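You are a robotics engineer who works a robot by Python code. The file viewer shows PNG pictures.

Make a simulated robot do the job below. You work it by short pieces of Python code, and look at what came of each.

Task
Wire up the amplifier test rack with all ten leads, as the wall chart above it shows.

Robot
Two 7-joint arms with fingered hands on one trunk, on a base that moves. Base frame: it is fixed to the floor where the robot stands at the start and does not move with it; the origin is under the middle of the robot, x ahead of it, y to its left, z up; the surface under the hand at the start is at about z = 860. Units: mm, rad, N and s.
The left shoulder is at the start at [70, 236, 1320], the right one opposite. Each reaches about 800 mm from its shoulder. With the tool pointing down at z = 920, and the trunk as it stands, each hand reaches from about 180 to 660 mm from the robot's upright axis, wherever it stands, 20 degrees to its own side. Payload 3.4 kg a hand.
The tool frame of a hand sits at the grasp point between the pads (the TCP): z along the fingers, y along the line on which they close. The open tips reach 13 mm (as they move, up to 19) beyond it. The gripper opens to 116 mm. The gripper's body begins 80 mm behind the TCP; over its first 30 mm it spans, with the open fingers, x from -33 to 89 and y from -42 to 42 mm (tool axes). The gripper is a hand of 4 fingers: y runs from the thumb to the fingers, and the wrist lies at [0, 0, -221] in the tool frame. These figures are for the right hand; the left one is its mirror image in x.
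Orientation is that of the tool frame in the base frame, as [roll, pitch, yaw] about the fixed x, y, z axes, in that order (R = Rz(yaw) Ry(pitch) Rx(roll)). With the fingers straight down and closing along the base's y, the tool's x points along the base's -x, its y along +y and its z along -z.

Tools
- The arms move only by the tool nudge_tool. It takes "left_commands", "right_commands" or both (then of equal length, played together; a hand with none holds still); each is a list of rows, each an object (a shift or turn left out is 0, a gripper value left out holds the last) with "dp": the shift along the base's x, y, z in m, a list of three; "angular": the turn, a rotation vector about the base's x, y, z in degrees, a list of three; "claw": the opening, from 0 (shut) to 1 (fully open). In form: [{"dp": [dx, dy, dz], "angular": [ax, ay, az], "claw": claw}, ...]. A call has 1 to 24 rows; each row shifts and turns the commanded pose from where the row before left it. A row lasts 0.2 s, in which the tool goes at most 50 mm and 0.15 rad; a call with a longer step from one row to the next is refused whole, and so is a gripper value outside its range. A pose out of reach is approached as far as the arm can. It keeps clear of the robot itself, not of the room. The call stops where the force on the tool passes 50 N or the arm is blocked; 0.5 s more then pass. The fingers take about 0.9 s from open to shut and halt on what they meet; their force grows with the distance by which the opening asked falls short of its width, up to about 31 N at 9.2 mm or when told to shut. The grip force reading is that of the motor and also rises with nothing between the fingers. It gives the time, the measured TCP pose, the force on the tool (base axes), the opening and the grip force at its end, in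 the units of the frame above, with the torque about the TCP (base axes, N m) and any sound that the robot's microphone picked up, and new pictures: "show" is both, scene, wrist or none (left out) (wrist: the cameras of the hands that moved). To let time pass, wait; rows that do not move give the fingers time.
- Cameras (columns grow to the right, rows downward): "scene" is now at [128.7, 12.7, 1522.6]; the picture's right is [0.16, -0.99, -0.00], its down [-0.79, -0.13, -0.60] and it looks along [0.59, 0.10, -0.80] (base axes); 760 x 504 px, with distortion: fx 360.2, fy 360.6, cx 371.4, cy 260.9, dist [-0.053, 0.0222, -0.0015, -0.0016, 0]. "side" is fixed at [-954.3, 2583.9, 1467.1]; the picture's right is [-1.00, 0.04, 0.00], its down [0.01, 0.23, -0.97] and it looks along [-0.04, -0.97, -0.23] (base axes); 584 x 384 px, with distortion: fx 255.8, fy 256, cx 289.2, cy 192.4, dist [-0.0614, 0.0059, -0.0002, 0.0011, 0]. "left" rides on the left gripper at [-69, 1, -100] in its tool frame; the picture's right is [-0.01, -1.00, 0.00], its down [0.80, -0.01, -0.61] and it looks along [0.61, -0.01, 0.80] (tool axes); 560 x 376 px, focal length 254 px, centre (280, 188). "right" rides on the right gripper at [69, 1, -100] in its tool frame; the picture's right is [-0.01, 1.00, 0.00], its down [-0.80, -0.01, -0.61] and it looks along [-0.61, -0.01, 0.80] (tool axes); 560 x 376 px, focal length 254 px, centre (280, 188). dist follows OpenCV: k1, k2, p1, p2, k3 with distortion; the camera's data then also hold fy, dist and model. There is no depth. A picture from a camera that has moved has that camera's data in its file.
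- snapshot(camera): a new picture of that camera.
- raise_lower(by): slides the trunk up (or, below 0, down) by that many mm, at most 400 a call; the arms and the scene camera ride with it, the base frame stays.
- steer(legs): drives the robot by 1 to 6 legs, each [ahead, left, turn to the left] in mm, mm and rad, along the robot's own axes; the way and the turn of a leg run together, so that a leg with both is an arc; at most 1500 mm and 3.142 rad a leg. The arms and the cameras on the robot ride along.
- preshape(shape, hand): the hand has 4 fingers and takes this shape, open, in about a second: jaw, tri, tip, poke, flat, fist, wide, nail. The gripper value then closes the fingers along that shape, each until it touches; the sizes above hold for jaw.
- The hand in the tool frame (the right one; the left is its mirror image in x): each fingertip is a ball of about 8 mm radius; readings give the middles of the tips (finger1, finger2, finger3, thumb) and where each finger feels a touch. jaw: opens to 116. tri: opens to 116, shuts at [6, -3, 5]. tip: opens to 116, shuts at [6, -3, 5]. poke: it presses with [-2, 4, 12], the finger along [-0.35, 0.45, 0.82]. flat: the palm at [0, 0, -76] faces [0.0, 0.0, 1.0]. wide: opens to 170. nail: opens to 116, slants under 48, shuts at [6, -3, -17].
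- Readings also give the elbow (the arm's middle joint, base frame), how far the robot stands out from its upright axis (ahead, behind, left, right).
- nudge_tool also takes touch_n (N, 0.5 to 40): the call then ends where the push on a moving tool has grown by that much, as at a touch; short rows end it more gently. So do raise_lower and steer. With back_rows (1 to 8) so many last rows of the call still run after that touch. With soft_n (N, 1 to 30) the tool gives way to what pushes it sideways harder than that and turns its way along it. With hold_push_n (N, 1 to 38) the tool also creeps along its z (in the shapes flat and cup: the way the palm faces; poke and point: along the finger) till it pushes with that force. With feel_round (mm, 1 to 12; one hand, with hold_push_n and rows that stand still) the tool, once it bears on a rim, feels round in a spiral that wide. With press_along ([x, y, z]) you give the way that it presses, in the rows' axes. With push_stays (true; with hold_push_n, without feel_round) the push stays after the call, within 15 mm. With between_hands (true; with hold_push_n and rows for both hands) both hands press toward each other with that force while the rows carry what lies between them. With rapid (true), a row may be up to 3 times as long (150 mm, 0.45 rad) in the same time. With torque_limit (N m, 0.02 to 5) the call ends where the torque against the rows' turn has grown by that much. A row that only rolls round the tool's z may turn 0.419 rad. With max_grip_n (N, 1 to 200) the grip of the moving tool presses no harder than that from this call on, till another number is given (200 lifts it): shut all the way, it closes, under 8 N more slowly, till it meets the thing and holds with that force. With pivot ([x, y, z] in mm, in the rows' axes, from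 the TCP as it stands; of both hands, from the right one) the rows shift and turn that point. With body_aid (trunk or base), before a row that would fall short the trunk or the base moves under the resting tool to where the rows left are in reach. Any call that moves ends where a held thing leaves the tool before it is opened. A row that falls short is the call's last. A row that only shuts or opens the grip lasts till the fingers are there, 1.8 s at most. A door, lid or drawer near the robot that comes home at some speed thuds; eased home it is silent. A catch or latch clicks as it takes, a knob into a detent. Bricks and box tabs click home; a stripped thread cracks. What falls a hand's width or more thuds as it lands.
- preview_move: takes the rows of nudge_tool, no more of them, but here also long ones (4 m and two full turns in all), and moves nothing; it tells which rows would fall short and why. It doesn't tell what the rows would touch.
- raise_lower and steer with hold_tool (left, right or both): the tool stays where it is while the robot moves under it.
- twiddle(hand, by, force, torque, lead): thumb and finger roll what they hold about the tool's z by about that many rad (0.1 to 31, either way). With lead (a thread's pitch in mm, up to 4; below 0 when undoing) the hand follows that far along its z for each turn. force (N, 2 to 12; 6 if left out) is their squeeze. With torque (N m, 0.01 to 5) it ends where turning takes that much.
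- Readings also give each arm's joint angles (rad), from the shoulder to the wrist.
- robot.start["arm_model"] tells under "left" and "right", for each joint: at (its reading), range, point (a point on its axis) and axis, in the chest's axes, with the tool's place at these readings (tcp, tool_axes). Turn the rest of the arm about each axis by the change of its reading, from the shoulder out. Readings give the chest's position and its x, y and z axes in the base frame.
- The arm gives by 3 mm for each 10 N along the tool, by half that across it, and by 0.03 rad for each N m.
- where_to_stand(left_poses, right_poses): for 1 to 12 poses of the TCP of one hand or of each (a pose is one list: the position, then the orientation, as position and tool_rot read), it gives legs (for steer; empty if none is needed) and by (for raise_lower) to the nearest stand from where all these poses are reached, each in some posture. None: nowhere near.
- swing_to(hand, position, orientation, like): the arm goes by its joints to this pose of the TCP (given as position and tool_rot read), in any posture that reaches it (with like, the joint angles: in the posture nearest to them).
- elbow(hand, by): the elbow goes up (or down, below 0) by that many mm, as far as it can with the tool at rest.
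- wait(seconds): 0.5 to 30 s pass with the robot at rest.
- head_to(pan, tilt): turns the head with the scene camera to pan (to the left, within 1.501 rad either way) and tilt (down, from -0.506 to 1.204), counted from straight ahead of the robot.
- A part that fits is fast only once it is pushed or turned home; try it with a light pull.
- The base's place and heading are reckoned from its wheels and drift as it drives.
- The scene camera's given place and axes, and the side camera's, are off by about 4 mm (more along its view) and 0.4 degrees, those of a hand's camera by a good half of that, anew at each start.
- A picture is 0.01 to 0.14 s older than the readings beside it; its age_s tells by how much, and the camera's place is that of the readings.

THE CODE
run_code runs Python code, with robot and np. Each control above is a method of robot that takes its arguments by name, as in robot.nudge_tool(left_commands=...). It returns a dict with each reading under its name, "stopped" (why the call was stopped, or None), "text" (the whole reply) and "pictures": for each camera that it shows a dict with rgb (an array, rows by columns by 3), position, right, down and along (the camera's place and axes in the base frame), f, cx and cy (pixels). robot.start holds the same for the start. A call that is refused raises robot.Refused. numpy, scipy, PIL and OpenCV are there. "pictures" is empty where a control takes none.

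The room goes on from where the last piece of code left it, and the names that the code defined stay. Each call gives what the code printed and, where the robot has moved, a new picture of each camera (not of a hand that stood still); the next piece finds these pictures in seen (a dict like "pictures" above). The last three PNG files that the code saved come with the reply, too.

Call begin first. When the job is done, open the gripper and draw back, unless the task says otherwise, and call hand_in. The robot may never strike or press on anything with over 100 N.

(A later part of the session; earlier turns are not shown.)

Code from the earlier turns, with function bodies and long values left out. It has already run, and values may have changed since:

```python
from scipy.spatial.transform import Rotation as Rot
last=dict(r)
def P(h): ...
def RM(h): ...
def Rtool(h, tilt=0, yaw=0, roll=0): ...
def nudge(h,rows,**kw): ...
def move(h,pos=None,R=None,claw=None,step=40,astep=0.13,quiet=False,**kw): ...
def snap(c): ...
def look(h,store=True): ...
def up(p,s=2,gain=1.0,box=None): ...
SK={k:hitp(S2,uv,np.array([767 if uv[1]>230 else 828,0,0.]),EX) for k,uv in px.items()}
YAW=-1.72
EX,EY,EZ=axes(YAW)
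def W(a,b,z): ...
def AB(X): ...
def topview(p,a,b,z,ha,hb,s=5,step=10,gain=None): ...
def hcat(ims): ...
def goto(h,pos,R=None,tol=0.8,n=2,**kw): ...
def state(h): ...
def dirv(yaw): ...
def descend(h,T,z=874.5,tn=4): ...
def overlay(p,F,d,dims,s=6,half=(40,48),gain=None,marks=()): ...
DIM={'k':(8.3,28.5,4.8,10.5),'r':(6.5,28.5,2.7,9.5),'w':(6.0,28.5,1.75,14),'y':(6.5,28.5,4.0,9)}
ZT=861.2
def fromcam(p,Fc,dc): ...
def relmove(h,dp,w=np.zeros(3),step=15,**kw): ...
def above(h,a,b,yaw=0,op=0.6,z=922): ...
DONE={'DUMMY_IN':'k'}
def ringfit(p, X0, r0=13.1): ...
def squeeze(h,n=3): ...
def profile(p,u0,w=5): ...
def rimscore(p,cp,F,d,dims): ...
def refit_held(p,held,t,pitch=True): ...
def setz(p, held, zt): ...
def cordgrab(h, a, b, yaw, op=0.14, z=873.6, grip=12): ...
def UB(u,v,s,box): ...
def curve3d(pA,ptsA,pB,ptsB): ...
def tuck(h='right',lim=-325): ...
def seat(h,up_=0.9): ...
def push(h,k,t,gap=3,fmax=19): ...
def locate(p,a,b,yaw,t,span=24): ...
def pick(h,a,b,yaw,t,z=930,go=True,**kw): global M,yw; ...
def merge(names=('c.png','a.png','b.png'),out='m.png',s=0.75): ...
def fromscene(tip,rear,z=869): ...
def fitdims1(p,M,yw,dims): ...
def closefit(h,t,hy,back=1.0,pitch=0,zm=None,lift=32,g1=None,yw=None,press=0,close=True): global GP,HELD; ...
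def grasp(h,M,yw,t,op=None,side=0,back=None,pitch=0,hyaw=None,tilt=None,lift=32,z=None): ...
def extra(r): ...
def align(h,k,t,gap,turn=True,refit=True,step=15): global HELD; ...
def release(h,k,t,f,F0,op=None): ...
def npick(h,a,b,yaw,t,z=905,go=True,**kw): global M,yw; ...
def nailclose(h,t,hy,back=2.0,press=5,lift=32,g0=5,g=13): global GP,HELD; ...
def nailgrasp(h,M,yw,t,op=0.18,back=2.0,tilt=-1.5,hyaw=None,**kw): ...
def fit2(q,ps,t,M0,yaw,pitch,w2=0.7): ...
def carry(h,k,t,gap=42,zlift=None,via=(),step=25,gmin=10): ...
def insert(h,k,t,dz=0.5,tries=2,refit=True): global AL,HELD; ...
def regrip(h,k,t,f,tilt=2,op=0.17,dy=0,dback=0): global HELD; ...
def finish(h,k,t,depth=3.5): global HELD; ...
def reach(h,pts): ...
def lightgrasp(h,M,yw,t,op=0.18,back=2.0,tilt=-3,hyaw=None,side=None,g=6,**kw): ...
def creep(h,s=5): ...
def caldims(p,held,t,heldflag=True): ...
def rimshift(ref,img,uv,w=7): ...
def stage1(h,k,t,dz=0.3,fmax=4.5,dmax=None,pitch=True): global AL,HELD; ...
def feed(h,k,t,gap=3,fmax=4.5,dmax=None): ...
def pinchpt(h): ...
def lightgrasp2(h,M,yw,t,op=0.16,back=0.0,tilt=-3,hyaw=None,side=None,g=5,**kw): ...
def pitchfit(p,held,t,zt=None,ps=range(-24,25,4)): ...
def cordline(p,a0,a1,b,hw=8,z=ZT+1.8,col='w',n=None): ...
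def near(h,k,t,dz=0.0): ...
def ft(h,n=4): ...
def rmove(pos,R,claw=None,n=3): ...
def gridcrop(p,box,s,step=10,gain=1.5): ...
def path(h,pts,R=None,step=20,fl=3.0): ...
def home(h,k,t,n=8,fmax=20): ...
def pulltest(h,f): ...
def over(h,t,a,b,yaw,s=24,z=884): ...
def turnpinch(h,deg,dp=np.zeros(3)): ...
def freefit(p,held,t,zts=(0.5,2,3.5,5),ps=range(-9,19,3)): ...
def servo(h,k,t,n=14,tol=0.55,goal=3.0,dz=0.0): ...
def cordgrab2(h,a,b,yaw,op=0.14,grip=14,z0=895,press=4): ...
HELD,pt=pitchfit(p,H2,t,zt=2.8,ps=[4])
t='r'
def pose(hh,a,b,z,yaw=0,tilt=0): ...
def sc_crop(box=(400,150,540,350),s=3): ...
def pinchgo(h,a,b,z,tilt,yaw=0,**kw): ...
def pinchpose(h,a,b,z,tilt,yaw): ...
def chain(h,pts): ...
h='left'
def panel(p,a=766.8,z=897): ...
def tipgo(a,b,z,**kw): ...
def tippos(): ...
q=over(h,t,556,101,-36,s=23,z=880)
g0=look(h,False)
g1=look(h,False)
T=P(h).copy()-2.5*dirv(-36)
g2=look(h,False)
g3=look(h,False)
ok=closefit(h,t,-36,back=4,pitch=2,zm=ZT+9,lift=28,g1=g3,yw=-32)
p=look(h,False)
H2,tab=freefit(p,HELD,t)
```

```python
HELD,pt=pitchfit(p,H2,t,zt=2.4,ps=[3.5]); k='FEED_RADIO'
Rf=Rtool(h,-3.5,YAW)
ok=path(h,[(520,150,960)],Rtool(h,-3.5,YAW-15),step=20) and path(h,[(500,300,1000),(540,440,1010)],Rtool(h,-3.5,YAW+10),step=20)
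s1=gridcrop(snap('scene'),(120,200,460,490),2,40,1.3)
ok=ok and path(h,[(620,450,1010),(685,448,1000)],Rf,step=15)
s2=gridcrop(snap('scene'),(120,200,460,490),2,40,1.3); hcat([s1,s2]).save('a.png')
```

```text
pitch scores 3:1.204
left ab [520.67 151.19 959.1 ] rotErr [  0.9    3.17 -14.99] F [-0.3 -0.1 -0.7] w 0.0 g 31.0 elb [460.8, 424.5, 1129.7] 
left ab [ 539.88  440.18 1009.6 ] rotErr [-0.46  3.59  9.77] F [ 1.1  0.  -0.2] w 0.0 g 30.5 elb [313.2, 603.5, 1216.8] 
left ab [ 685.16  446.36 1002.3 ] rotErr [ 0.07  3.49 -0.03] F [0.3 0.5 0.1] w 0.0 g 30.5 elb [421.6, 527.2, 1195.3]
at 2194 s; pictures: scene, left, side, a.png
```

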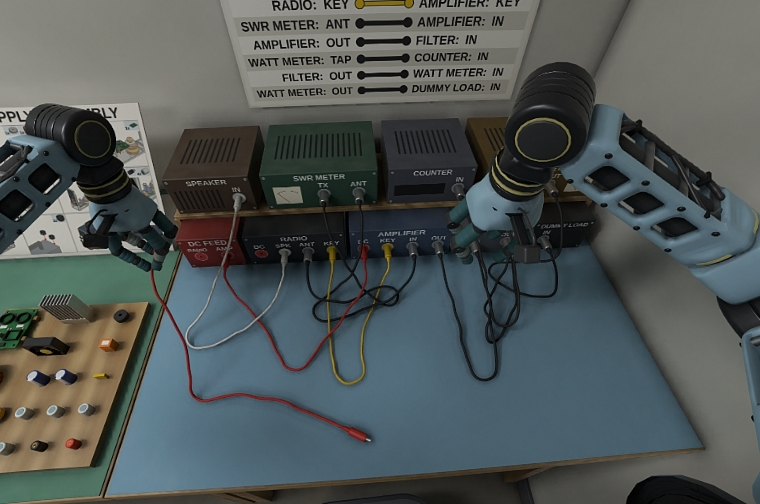

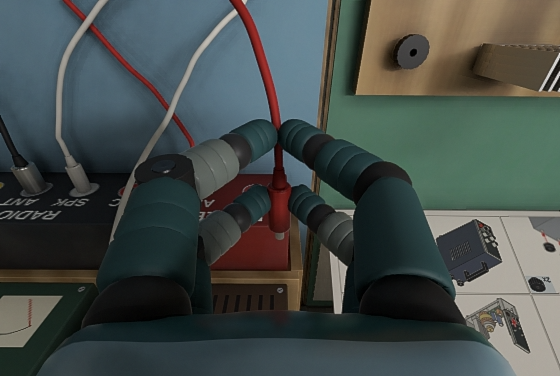

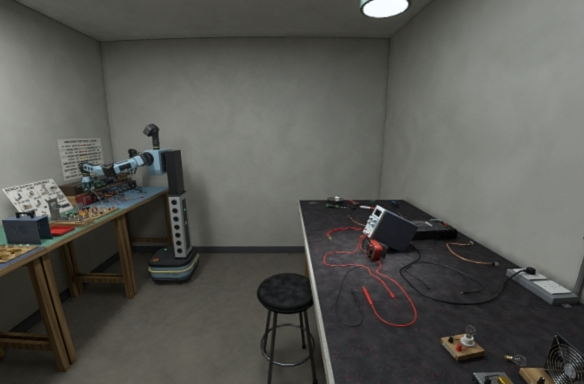

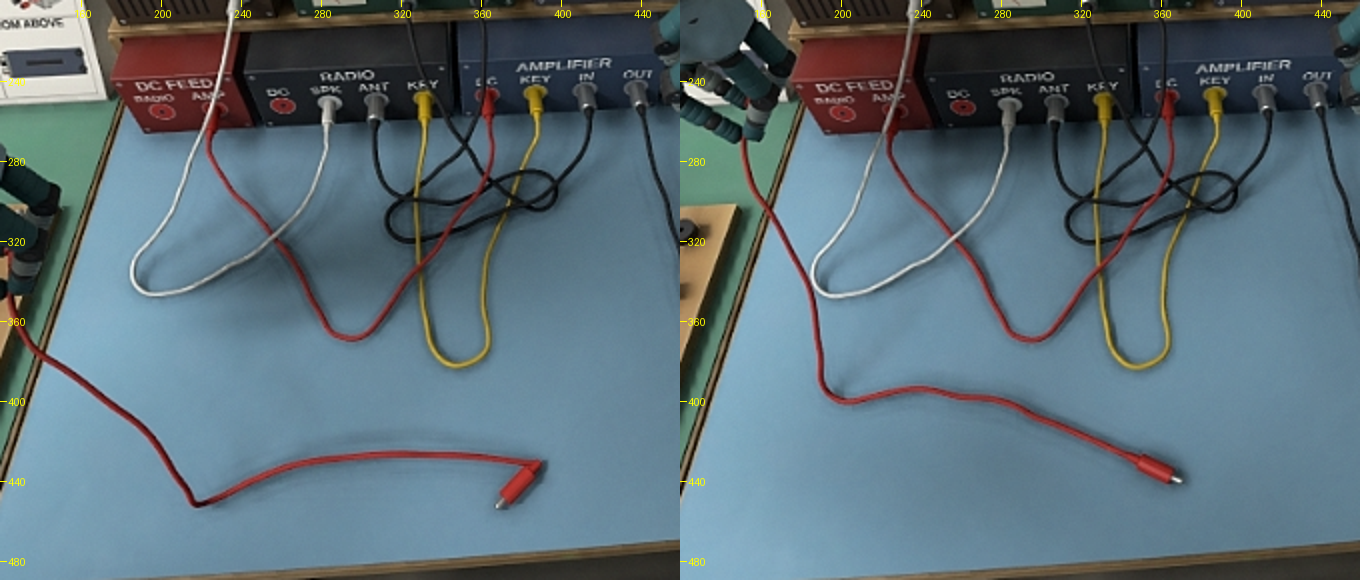

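```python
ok=path(h,[(686,445,950),(686,438,915),(686,426,905)],Rf,step=12)
a1=align(h,k,t,22,refit=False); a2=align(h,k,t,12,refit=False)
q=look(h,False); F,d=fromcam(q,*HELD); rf=ringfit(q,SK[k]); S=rf[0]; print(AB(S),rf[1:],AB(F+DIM[t][3]*d-S))
overlay(q,F,d,DIM[t],8,half=(40,65),marks=[S],gain=1.6).save('a.png'); state(h)
```

```text
left ab [687.54 426.52 906.5 ] rotErr [-0.16  3.73  0.09] F [ 1.1 -0.3 -0.7] w 0.0 g 30.6 elb [428.8, 508.3, 1163.3] 
  align [-31.8   5.4   5.1] [-0.8  0.6]  [-0.3 -1.1]
  align [-22.   -0.    0.3] [0.3 1.2]  [0.2 0.1]
[766.3  422.93 898.1 ] (np.float64(12.715211863857043), np.float64(0.17582978095852136)) [-11.92  -0.37  -0.98]
left ab [706.61 421.08 899.7 ] rotErr [-0.14  3.16 -1.06] F [-0.7  0.4  0.8] w 0.0 g 31.2 elb [440.7, 491.9, 1160.8]
at 2201 s; pictures: scene, left, side, a.png
```

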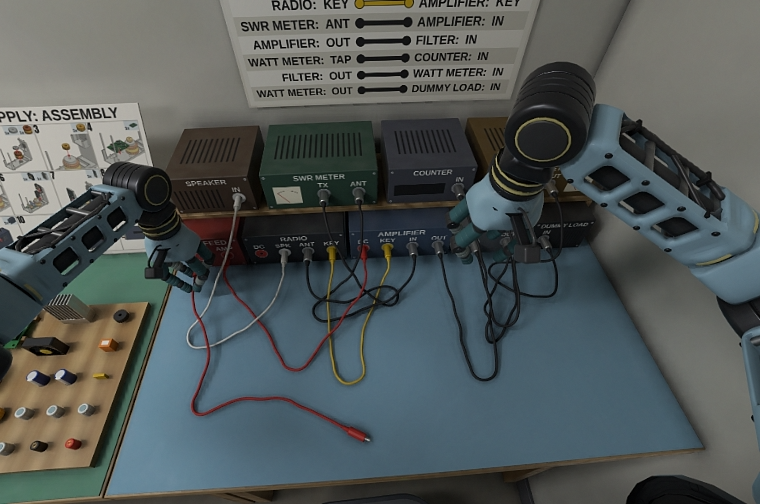

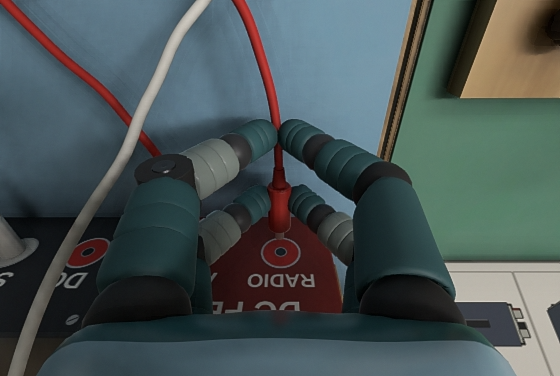

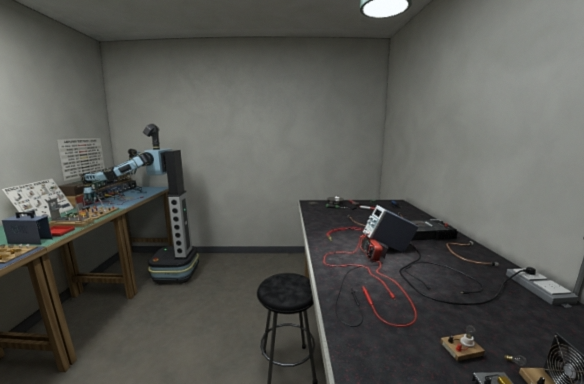

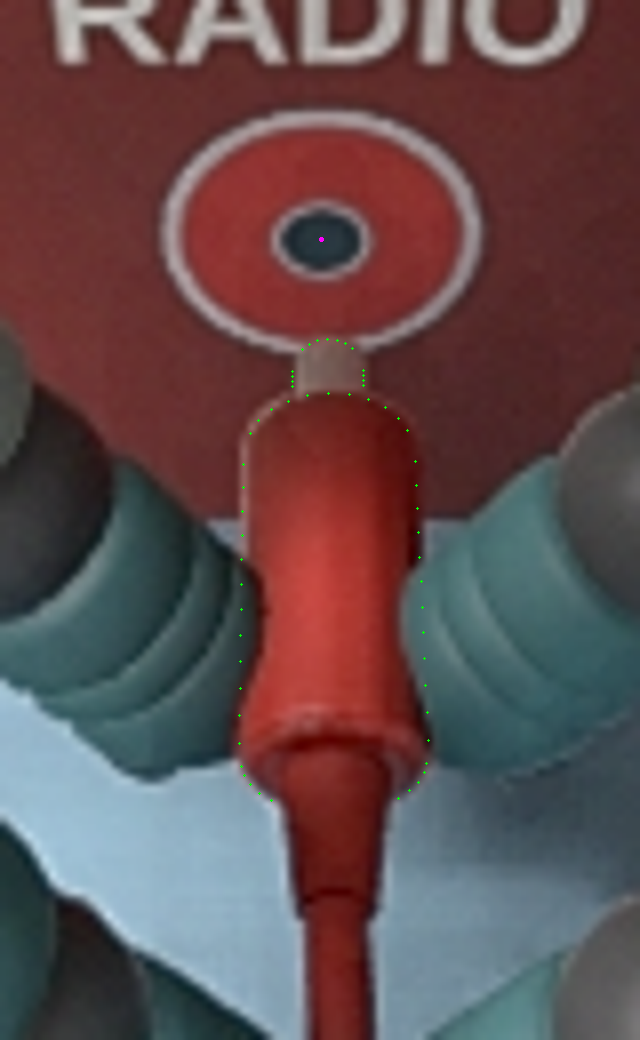

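```python
SK[k]=W(767.1,423,896.8)
align(h,k,t,4,turn=False,refit=False)
res,q,S=servo(h,k,t,n=10,goal=2.6); print(res)
hcat([overlay(q,*fromcam(q,*HELD),DIM[t],8,half=(36,45),gain=1.9,marks=[S]),up(q,10,1.9,(250,110,310,180))]).save('b.png'); state(h)
```

```text
align [-12.7  -0.3  -0.2] [-0.1  0.4]  [0. 0.]
  servo [-2.7  0.5 -1.3] [ 0.3 -0.1 -0. ]
  servo [-3.3 -0.3  0.7] [-0.3 -0.3  0. ]
  servo [-4.   0.1  0.5] [ 0.  -0.  -0.2]
  servo [-1.7  0.2 -0.3] [-0.  -0.  -0.2]
  servo [0.3 0.6 0.6] [-0.2 -0.1  0. ]
  servo [ 1.1 -0.3 -0.1] [-1.   1.1 -1.7]
  servo [ 2.4 -0.  -0.6] [-1.7  0.6 -1.4]
  servo [ 2.8 -0.2 -0. ] [-3.   0.8 -1. ]
in
left ab [721.89 421.93 901.8 ] rotErr [-0.19  3.45 -0.94] F [-3.2  0.8 -1.9] w 0.0 g 30.9 elb [450.1, 473.1, 1163.5]
at 2211 s; pictures: scene, left, side, b.png
```

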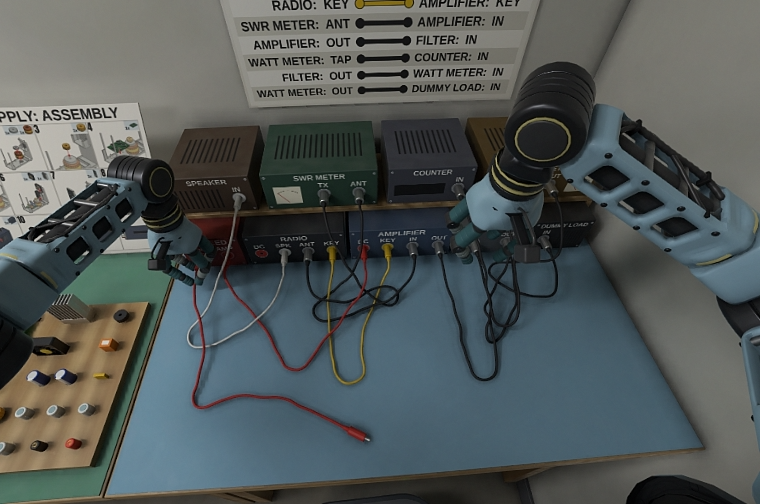

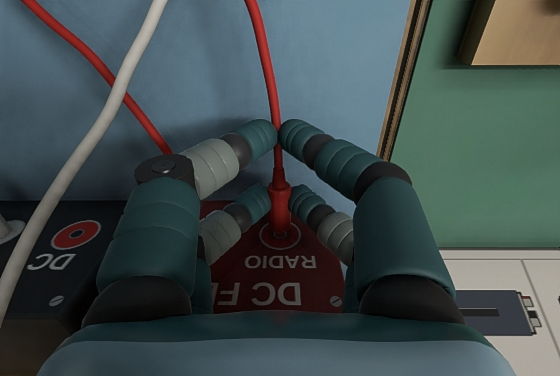

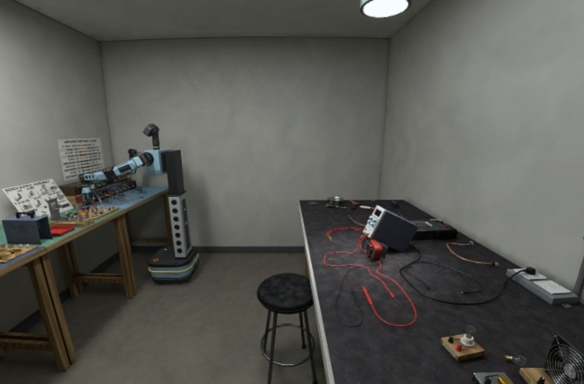

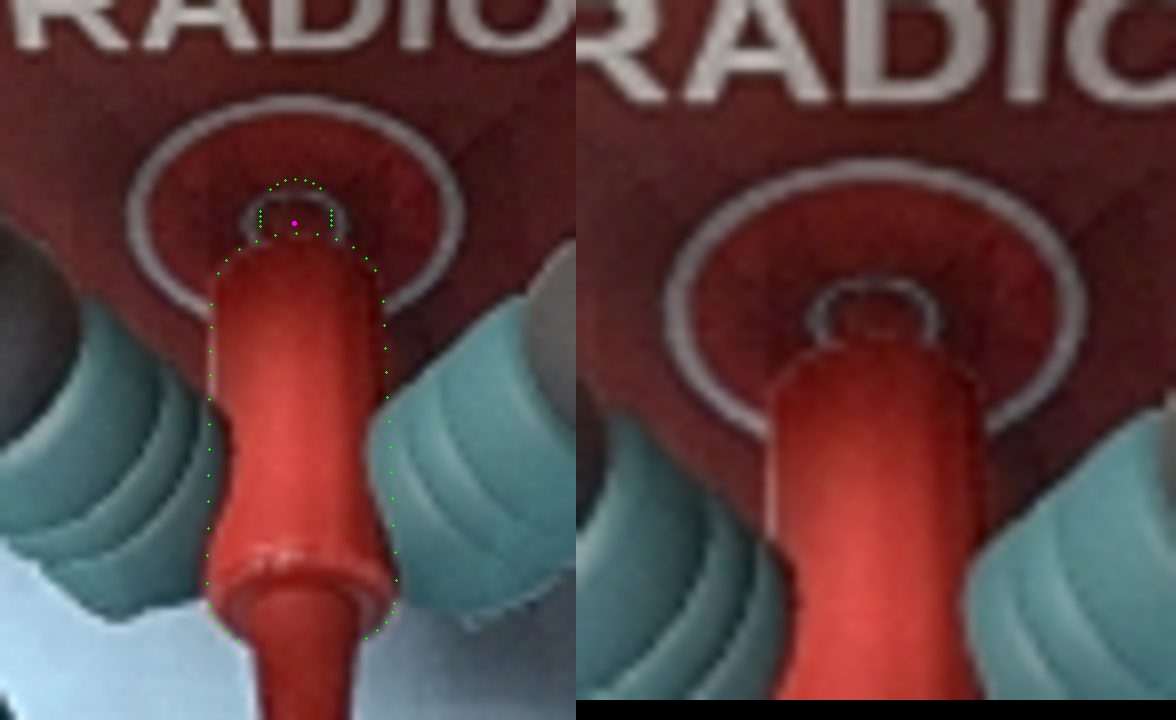

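```python
import inspect
print(h,t,k)
print(state() if 'state' in globals() else None)
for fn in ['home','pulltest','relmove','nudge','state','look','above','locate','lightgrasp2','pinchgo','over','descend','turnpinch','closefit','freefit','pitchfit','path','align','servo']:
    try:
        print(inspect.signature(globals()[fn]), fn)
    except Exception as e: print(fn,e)
```

```text
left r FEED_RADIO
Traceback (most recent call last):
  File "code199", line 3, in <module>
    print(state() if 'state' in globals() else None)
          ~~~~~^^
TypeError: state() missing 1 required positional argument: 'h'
at 2211 s; pictures: none, as the robot has not moved
```

```python
print(state(h))
print(DONE)
```

```text
left ab [721.89 421.93 901.8 ] rotErr [-0.19  3.45 -0.94] F [-3.2  0.8 -1.9] w 0.0 g 30.9 elb [450.1, 473.1, 1163.5] 
None
{'DUMMY_IN': 'k', 'WATT_OUT': 'k', 'FIL_OUT': 'k', 'WATT_IN': 'k', 'FIL_IN': 'k', 'AMP_OUT': 'k', 'WATT_TAP': 'k', 'CNT_IN': 'k', 'RADIO_KEY': 'y', 'AMP_KEY': 'y', 'AMP_IN': 'k', 'SWR_ANT': 'k', 'RADIO_ANT': 'k', 'SWR_TX': 'k', 'FEED_AMP': 'r', 'AMP_DC': 'r', 'RADIO_SPK': 'w', 'SPK_IN': 'w'}
at 2211 s; pictures: none, as the robot has not moved
```

```python
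relmove(h,0.3*EY-0.6*EZ); state(h)
sn,f=home(h,k,t,n=13,fmax=19)
print(sn,f)
state(h)
if sn:
    pulltest(h,f); state(h)
```

```text
left ab [722.19 422.14 901.5 ] rotErr [-0.19  3.45 -1.05] F [-3.5  0.3 -1.4] w 0.0 g 30.8 elb [450.1, 473.1, 1163.5] 
   [723.  421.3 899.6] [-5.   0.8 -1.1] [-0.01  0.08  0.05]
   [723.2 420.8 900.6] [-6.1  0.8 -0.5] [-0.02  0.06  0.04]
   [725.2 422.4 899.7] [-8.1  0.7 -1. ] [0.   0.04 0.03]
   [724.7 421.  900.5] [-9.6  1.1 -1.1] [0.01 0.1  0.02]
   [726.6 421.7 899.5] [-11.7   0.4  -0.6] [0.02 0.11 0.02]
  >> heard: snap
   [728.6 421.1 899.4] [-9.   0.4 -0.3] [0.02 0.03 0.04]
   [730.4 420.7 900.5] [-9.7  0.4 -0.4] [0.   0.01 0.02]
   [730.7 420.8 900.8] [-13.   -0.    0.3] [ 0.    0.11 -0.02]
True 13.014370531830908
left ab [730.73 420.79 900.8 ] rotErr [-0.24  3.74 -0.99] F [-13.1  -0.1   0.3] w 0.0 g 31.4 elb [457.4, 462.5, 1165.4] 
  pull test [-1.5  3.5] moved -0.2
left ab [729.88 422.47 901.  ] rotErr [-0.24  3.56 -1.11] F [-3.2 -1.  -0.4] w 0.0 g 31.0 elb [457.6, 464.1, 1163.6]
at 2220 s; pictures: scene, left, side
```

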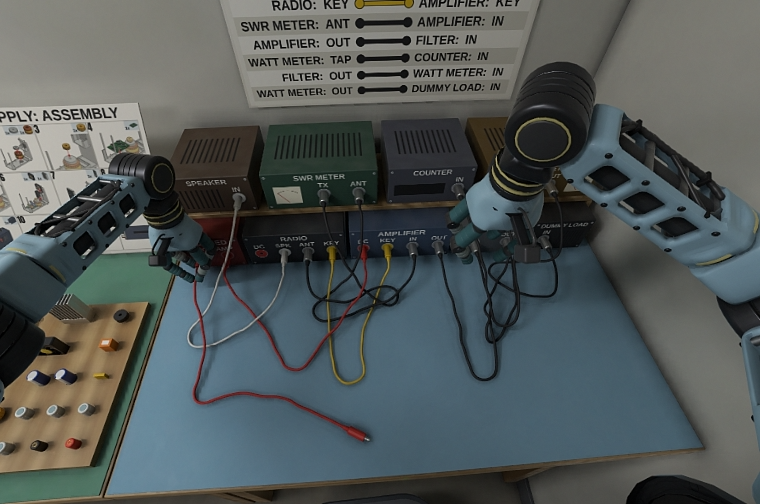

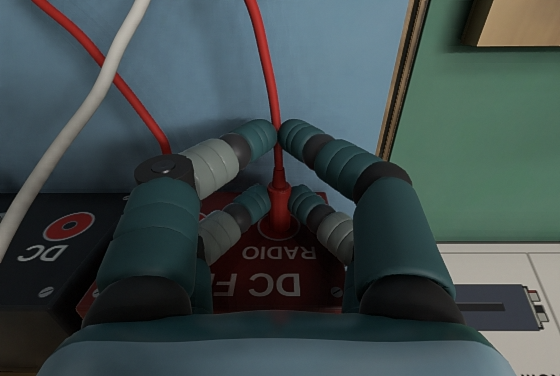

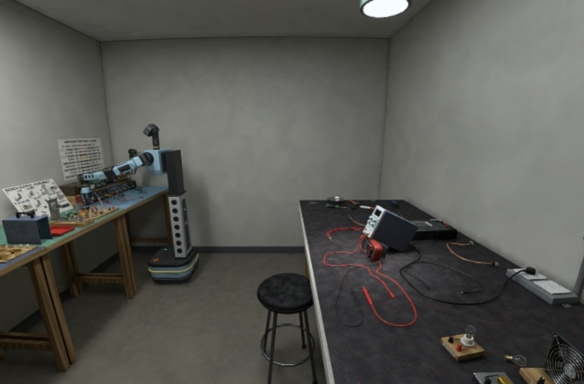

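```python
nudge(h,[{'claw':0.17},{},{}]); DONE[k]=t
state(h)
relmove(h,-5*EX); state(h)
relmove(h,42*EZ-8*EX,step=10); state(h)
p=look(h,False)
```

```text
left ab [731.39 422.31 900.2 ] rotErr [-0.24  3.39 -1.11] F [ 0.2  0.9 -0.5] w 20.9 g 0.1 elb [458.8, 465.5, 1163.3] 
left ab [725.61 421.54 902.5 ] rotErr [-0.24  3.39 -1.11] F [ 1.3  0.  -0.7] w 20.8 g 0.1 elb [453.0, 473.6, 1162.2] 
left ab [716.59 422.08 941.7 ] rotErr [-0.19  3.39 -0.94] F [-0.3 -0.2  0. ] w 20.8 g 0.2 elb [447.2, 489.4, 1173.0]
at 2224 s; pictures: scene, left, side
```

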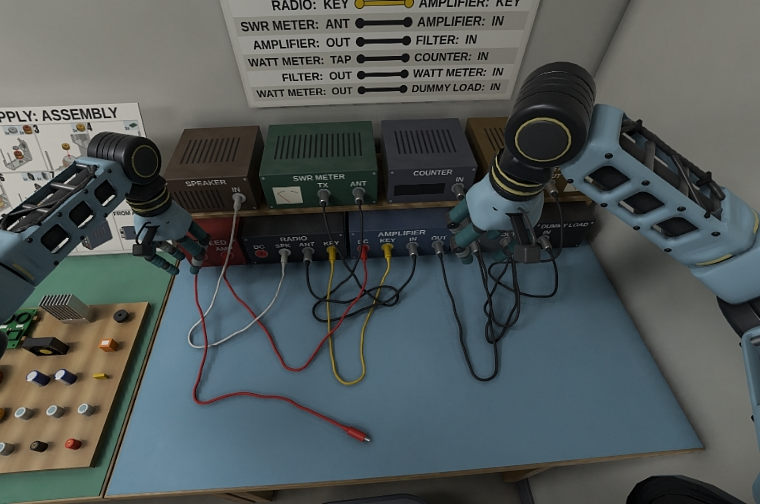

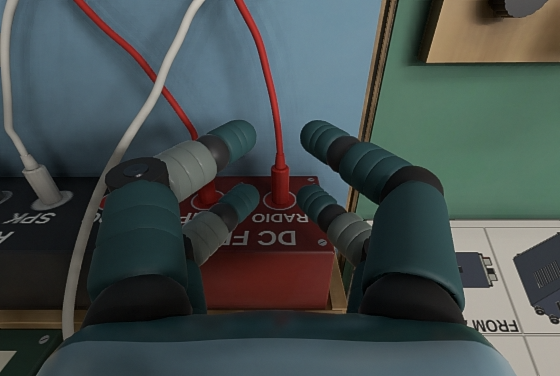

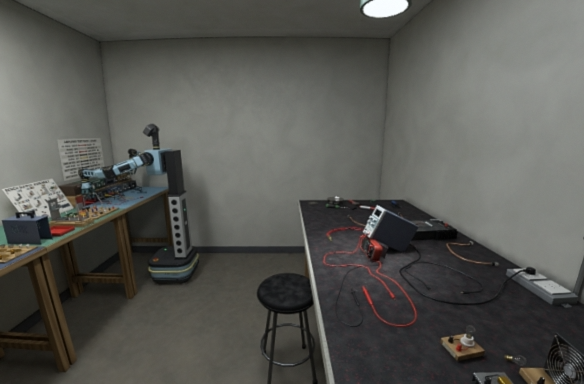

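```python
path(h,[W(660,428,960),W(560,400,975)],Rtool(h,0,YAW)); state(h)
```

```text
left ab [571.55 383.89 976.7 ] rotErr [-0.15 -0.05 -0.2 ] F [0.2 0.9 0. ] w 20.8 g 0.1 elb [357.5, 578.0, 1187.4] 
left ab [571.55 383.89 976.7 ] rotErr [-0.15 -0.05 -0.2 ] F [0.2 0.9 0. ] w 20.8 g 0.1 elb [357.5, 578.0, 1187.4] 
at 2227 s; pictures: scene, left, side
```

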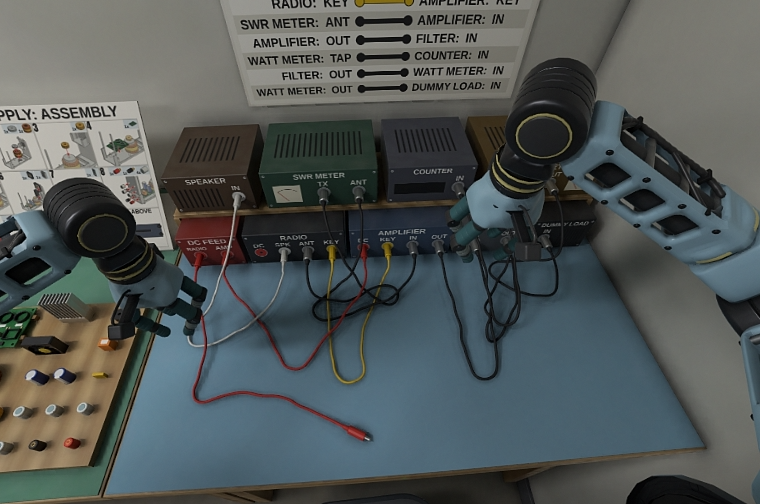

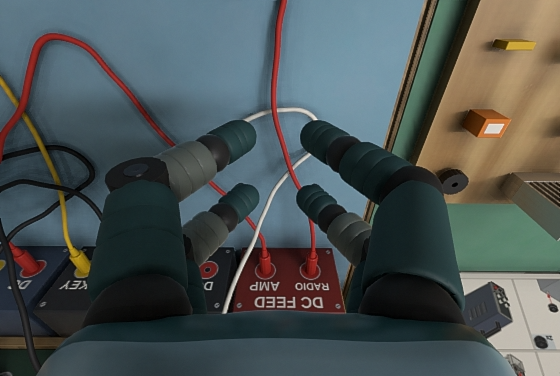

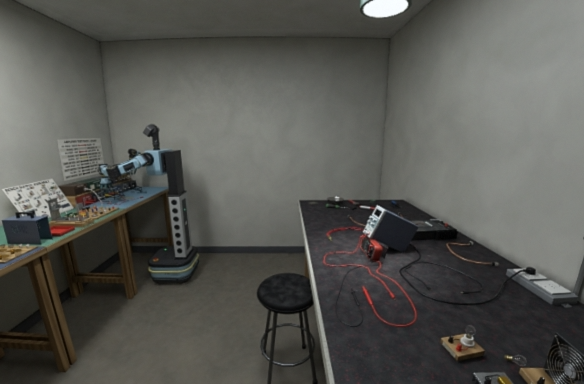

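```python
s=snap('scene')
gridcrop(s,(320,405,400,460),10,step=10).save('a.png')
topview(s,560,230,863,230,260,2,step=50).save('b.png')
```

```text
at 2227 s; pictures: a.png, b.png
```

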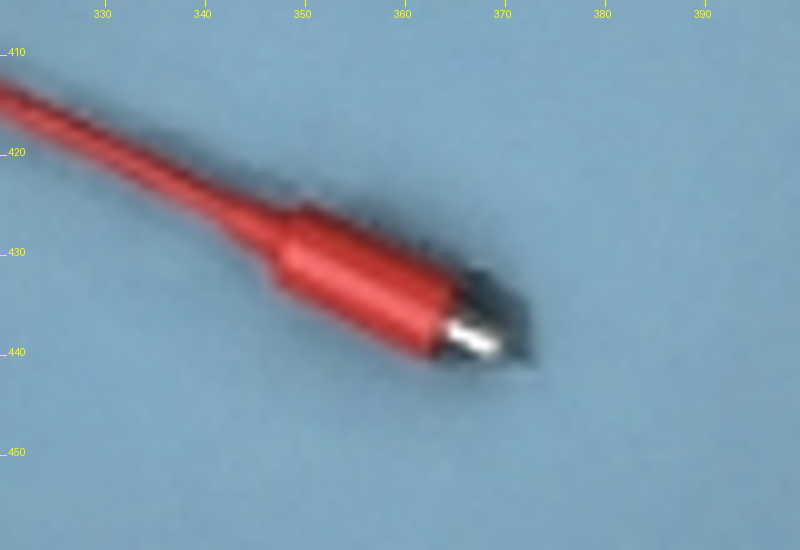

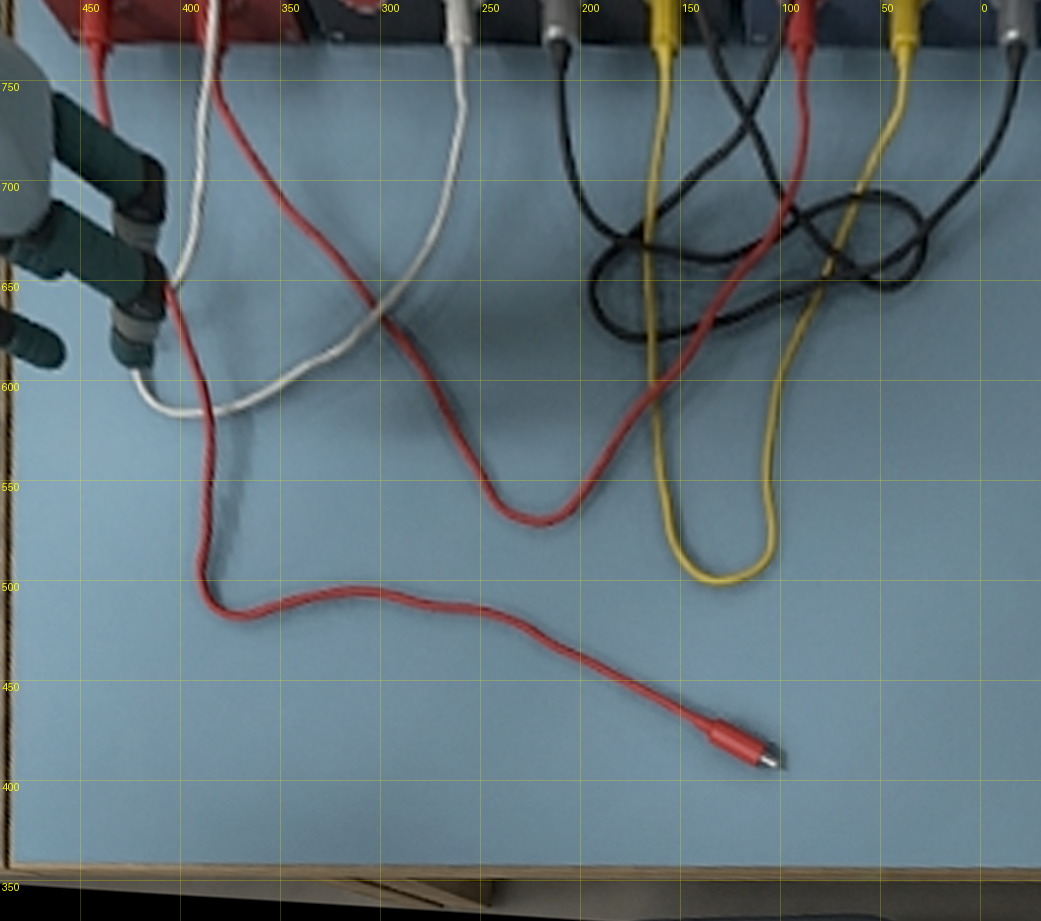

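```python
a,b,yw=fromscene((372,440),(348,428))
def prev(h,poses):
    rows=[];p0=P(h).copy();R0=RM(h).copy()
    for pos,R in poses:
        w=Rot.from_matrix(R@R0.T).as_rotvec(); rows.append({'dp':list((pos-p0)/1000),'angular':list(np.degrees(w))}); p0=pos;R0=R
    r=robot.preview_move(**{h+'_commands':rows}); return r['text']
for y in(-100,-110,-118):
    print(y,prev(h,[(W(470,250,960),Rtool(h,0,YAW-50)),(W(a,b,925)-22*dirv(y),Rtool(h,0,YAW+y)),(W(a,b,873)-21*dirv(y),Rtool(h,-1,YAW+y))]))
print(last['left_joints'] if 'left_joints' in last else [k_ for k_ in last if 'left' in k_])
```

```text
scene guess [413.39 121.5  869.  ] -119
-100 every row is in reach
left fingertips at the last pose, as now bent (base frame): [[408.0, 152.0, 869.0], [400.0, 115.0, 867.0], [436.0, 108.0, 868.0], [443.0, 145.0, 869.0]]
-110 every row is in reach
left fingertips at the last pose, as now bent (base frame): [[416.0, 153.0, 869.0], [402.0, 118.0, 867.0], [435.0, 105.0, 868.0], [449.0, 140.0, 869.0]]
-118 every row is in reach
left fingertips at the last pose, as now bent (base frame): [[422.0, 153.0, 869.0], [403.0, 120.0, 867.0], [434.0, 102.0, 868.0], [453.0, 135.0, 869.0]]
['left_position', 'left_tool_rot', 'left_wrist_force', 'left_torque', 'left_width', 'left_grip_force', 'left_shape', 'left_fingertips', 'left_joint angles', 'left_elbow', 'trunk travel left (down, up)', "left joints allow a turn about the tool's z of", 'left_mean force', 'left hand out of reach, approached as far as the arm can', 'left_touch', 'stopped in row 12 (left hand)', 'stopped in row 8 (left hand)', 'stopped in row 7 (left hand)', 'stopped in row 6 (left hand)', 'stopped in row 5 (left hand)', 'stopped in row 3 (left hand)', 'the left tool went since the first touch', 'stopped in row 4 (left hand)', 'stopped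 in row 1 (left hand)', 'stopped in row 2 (left hand)', 'stopped in row 9 (left hand)']
at 2227 s; pictures: scene, side
```

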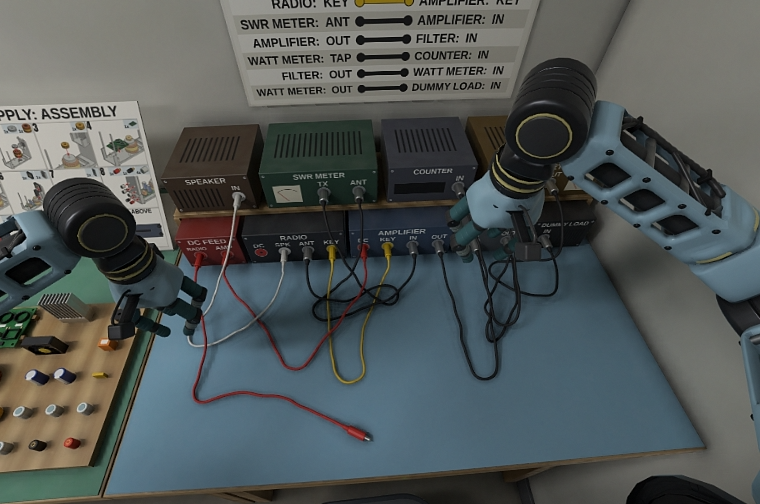

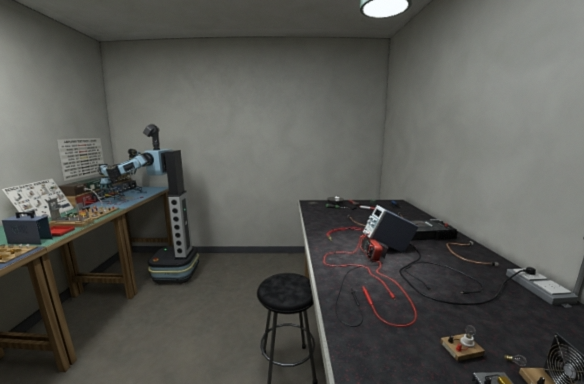

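```python
ok=path(h,[(470,250,965)],Rtool(h,0,YAW-50),step=30)
p=above(h,a,b,-116,op=0.6,z=925); M,yw,I=locate(p,a,b,-118,t); I.save('a.png')
print(last['left_joint angles'], last["left joints allow a turn about the tool's z of"])
```

```text
left ab [468.06 249.49 963.5 ] rotErr [  0.16  -0.28 -49.54] F [0.3 1.1 0.5] w 20.8 g 0.0 elb [404.8, 531.7, 1154.6] 
left ab [421.18 139.46 924.1 ] rotErr [  -0.04   -0.07 -116.4 ] F [ 0.2  0.3 -1. ] w 69.1 g 0.2 elb [456.3, 431.9, 1131.4] 
plug mid [414.84 118.42 867.52] yaw -119.6 score 1.31
[1.059, 0.431, -1.581, 2.217, 1.061, -1.665, -1.868] [1.222, -5.061]
at 2234 s; pictures: scene, left, side, a.png
```

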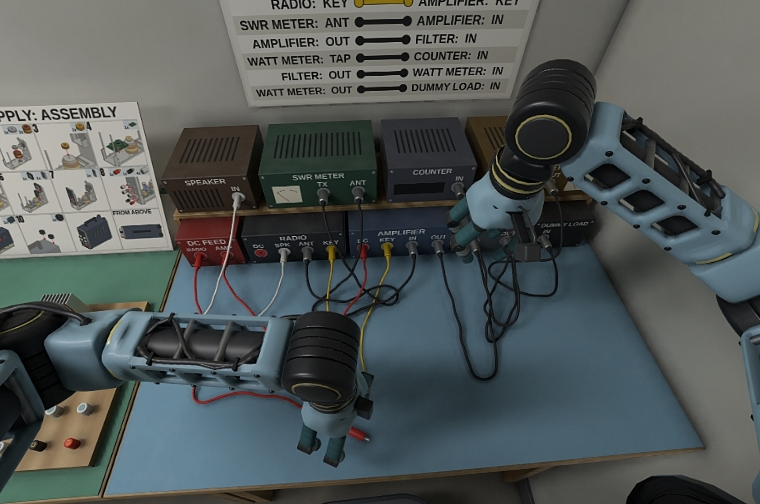

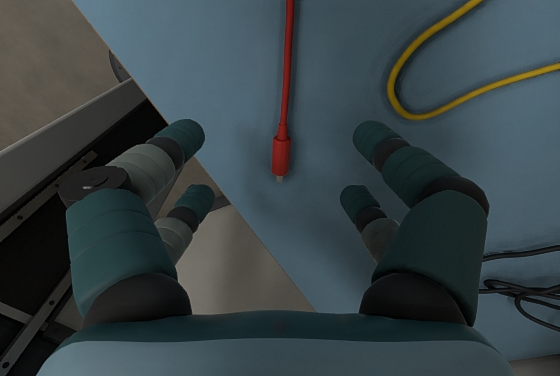

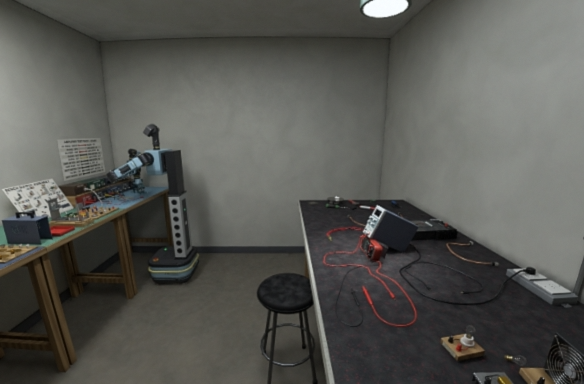

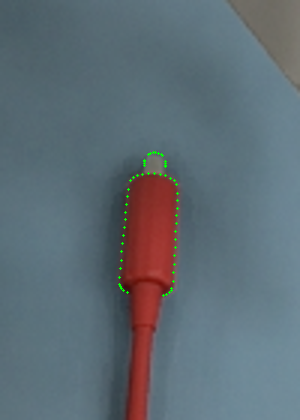

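```python
goto(h,W(M[0],M[1],897)-21*dirv(yw),Rtool(h,-1,YAW+yw),claw=0.16); state(h)
ok=lightgrasp2(h,M,yw,t,back=1.5,tilt=-1,side=-0.3,lift=3,g=4); print(ok); state(h)
z0=pinchpt(h)[2]; print(AB(pinchpt(h)))
```

```text
left ab [425.54 137.49 895.9 ] rotErr [   0.89    0.69 -119.78] F [-0.6  0.3  0.2] w 18.8 g 0.0 elb [455.4, 428.6, 1121.0] 
left ab [425.07 136.27 876.5 ] rotErr [   1.18    0.59 -119.78] F [ 0.2 -0.5 -0.4] w 18.8 g 0.1 elb [453.6, 422.6, 1115.7] 
  pressed z 873.3 [None, [22.7, 20.7, 12.4], [23.2, -18.3, 13.8], None]
  mid in tool [20.84 -0.13  6.57] yaw in hand 0.4 score 1.13 grip 4.1
  front gap 24.7 mid 1.2 z 4.6 | rear gap 14.7 | contacts [18.75  7.3   5.93 19.3  -4.97  5.08] 4
  shift on lifting 0 0 grip 4.1
True
left ab [425.37 136.28 877.  ] rotErr [   1.3     0.5  -119.83] F [ 0.7  0.1 -0.6] w 0.2 g 4.1 elb [450.5, 422.6, 1115.3] 
[415.98 119.87 872.12]
at 2250 s; pictures: scene, left, side, a.png
```

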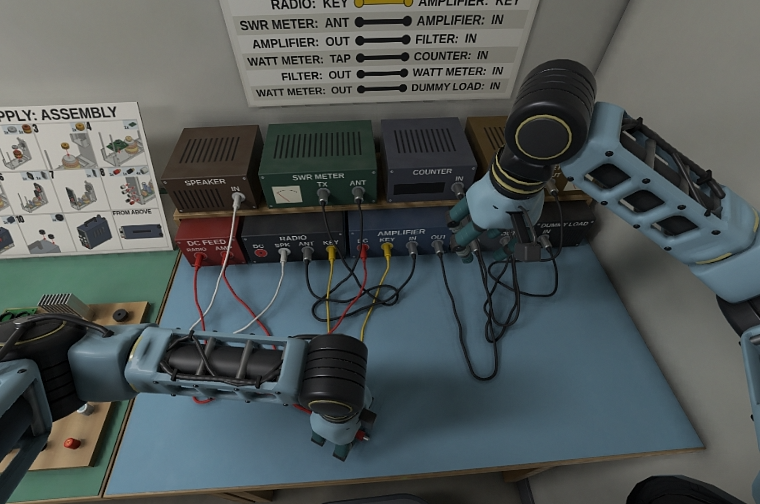

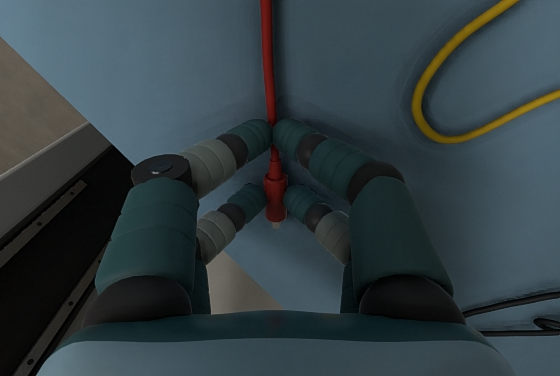

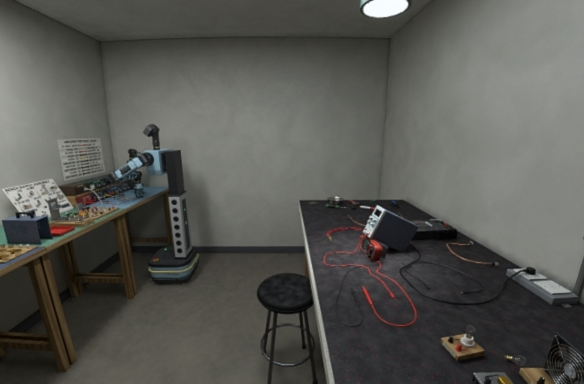

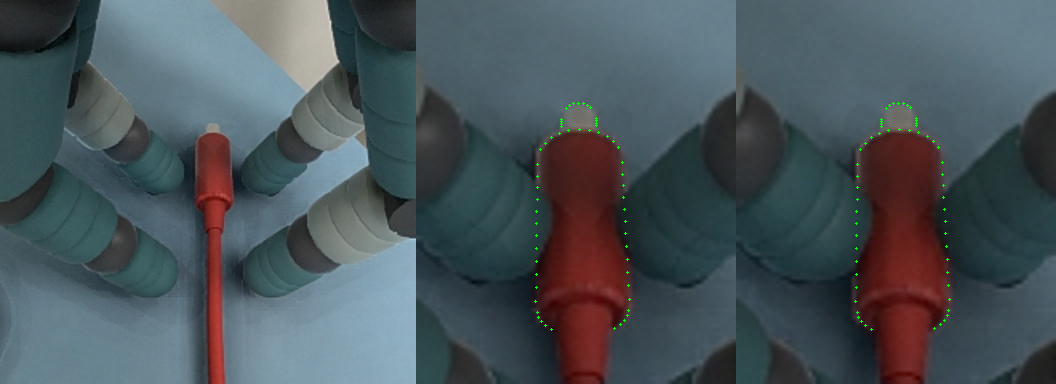

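```python
for (aa,bb,yy) in [(418,112,-95),(430,112,-70),(446,130,-45),(462,160,-25),(476,176,-18)]:
    r=pinchgo(h,aa,bb,z0,-1,yy,step=12); state(h); c,gap=squeeze(h,1)
    if r['stopped'] or c is None: break
q=look(h,False)
hcat([overlay(q,*fromcam(q,*HELD),DIM[t],4),topview(q,520,165,863.3,80,70,4)]).save('b.png')
```

```text
left ab [419.   131.99 876.1 ] rotErr [  0.87   0.97 -94.97] F [-0.6  0.2 -0.4] w 0.2 g 3.5 elb [439.6, 419.7, 1099.1] 
  front gap 24.7 mid 1.2 z 4.6 | rear gap 14.7 | contacts [18.9  6.9  5.8 20.5 -5.   5.6] 1
left ab [422.78 129.1  876.5 ] rotErr [  0.76   0.65 -70.33] F [-0.6 -0.2 -0.4] w 0.2 g 3.6 elb [427.9, 419.5, 1086.2] 
  front gap 24.7 mid 1.2 z 4.6 | rear gap 14.7 | contacts [18.9  6.3  5.9 18.4 -3.9  4.9] 1
left ab [433.19 142.71 878.9 ] rotErr [  0.31   0.77 -45.07] F [0.4 0.5 0.4] w 0.2 g 4.8 elb [413.5, 432.9, 1073.1] 
  front gap 23.6 mid 1.8 z 4.7 | rear gap 14.7 | contacts [18.1  8.8  6.4 18.9 -4.1  5.4] 1
left ab [443.64 168.13 876.6 ] rotErr [ -0.1    1.16 -25.41] F [ 0.8 -0.8  0. ] w 0.2 g 3.8 elb [399.1, 451.8, 1069.9] 
  front gap 23.6 mid 1.8 z 4.7 | rear gap 14.7 | contacts [18.4  8.4  7.3 18.7 -3.3  5.8] 1
left ab [457.79 180.35 876.4 ] rotErr [  0.36   0.81 -17.51] F [-0.1 -0.2  0. ] w 0.2 g 4.6 elb [397.3, 461.4, 1072.7] 
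  front gap 24.2 mid 1.5 z 4.8 | rear gap 14.7 | contacts [17.   7.3  7.5 18.9 -3.8  6.9] 1
at 2259 s; pictures: scene, left, side, b.png
```

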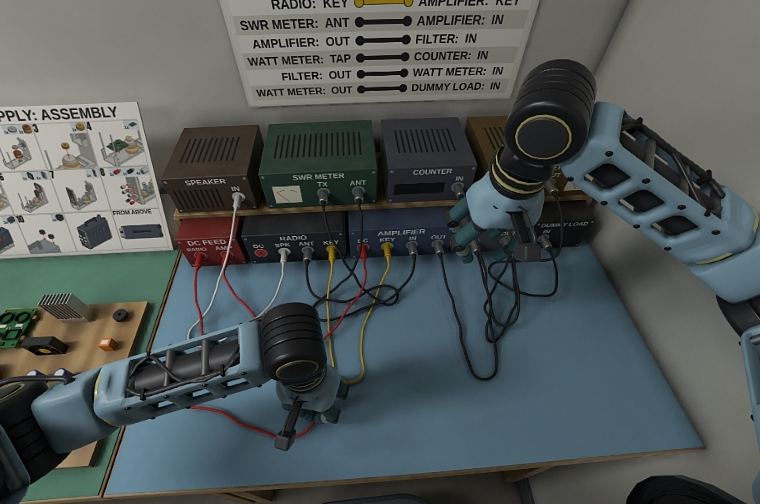

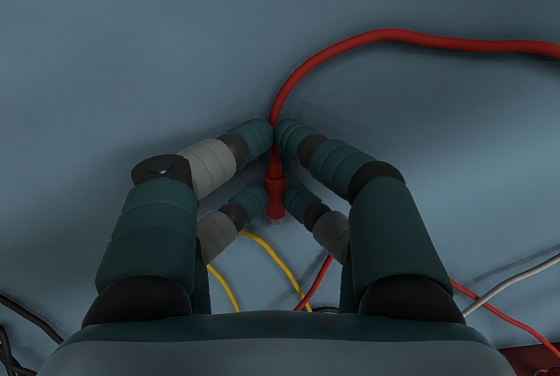

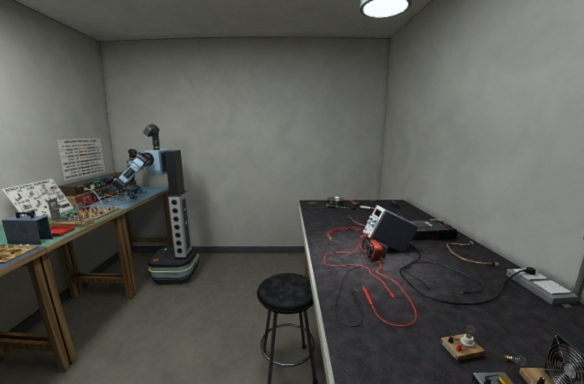

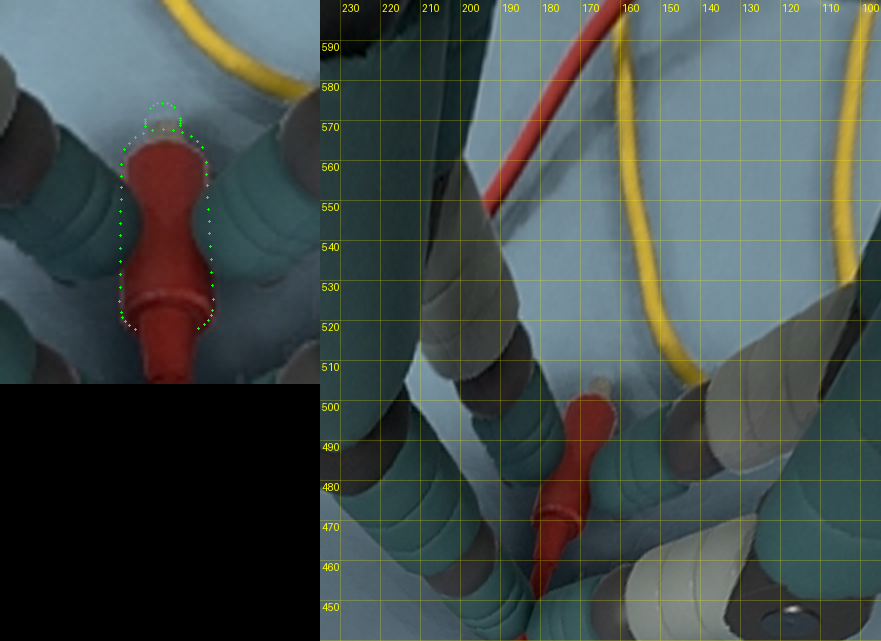

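```python
relmove(h,12*EZ,step=4); state(h); c,gap=squeeze(h,1)
q=look(h,False); H2,tab=freefit(q,HELD,t,zts=(3.5,5,6.5,8),ps=range(-21,10,3)); print(tab if tab is not None and len(str(tab))<1500 else '')
hcat([overlay(q,*fromcam(q,*HELD),DIM[t],4),overlay(q,*fromcam(q,*H2),DIM[t],4)]).save('b.png')
```

```text
left ab [459.06 181.49 889.1 ] rotErr [  0.42   0.8  -17.74] F [0.  0.2 1.2] w 0.2 g 4.2 elb [401.4, 464.0, 1076.2] 
  front gap 24.2 mid 1.5 z 4.8 | rear gap 14.7 | contacts [17.6  6.6  7.4 18.4 -4.   7. ] 1
  zt 3.5 [1.08 1.09 1.1  1.15 1.17 1.15 1.07 0.97 0.9  0.86 0.94]
  zt 5 [1.09 1.1  1.1  1.14 1.19 1.19 1.13 1.03 0.94 0.87 0.93]
  zt 6.5 [1.09 1.11 1.11 1.14 1.19 1.21 1.18 1.09 1.   0.91 0.92]
  zt 8 [1.1  1.12 1.12 1.14 1.19 1.23 1.21 1.15 1.06 0.97 0.89]
  best zt 8 pitch -6 pinch from front 15.3 axis at pinch [19.   0.1  7.9]

at 2261 s; pictures: scene, left, side, b.png
```

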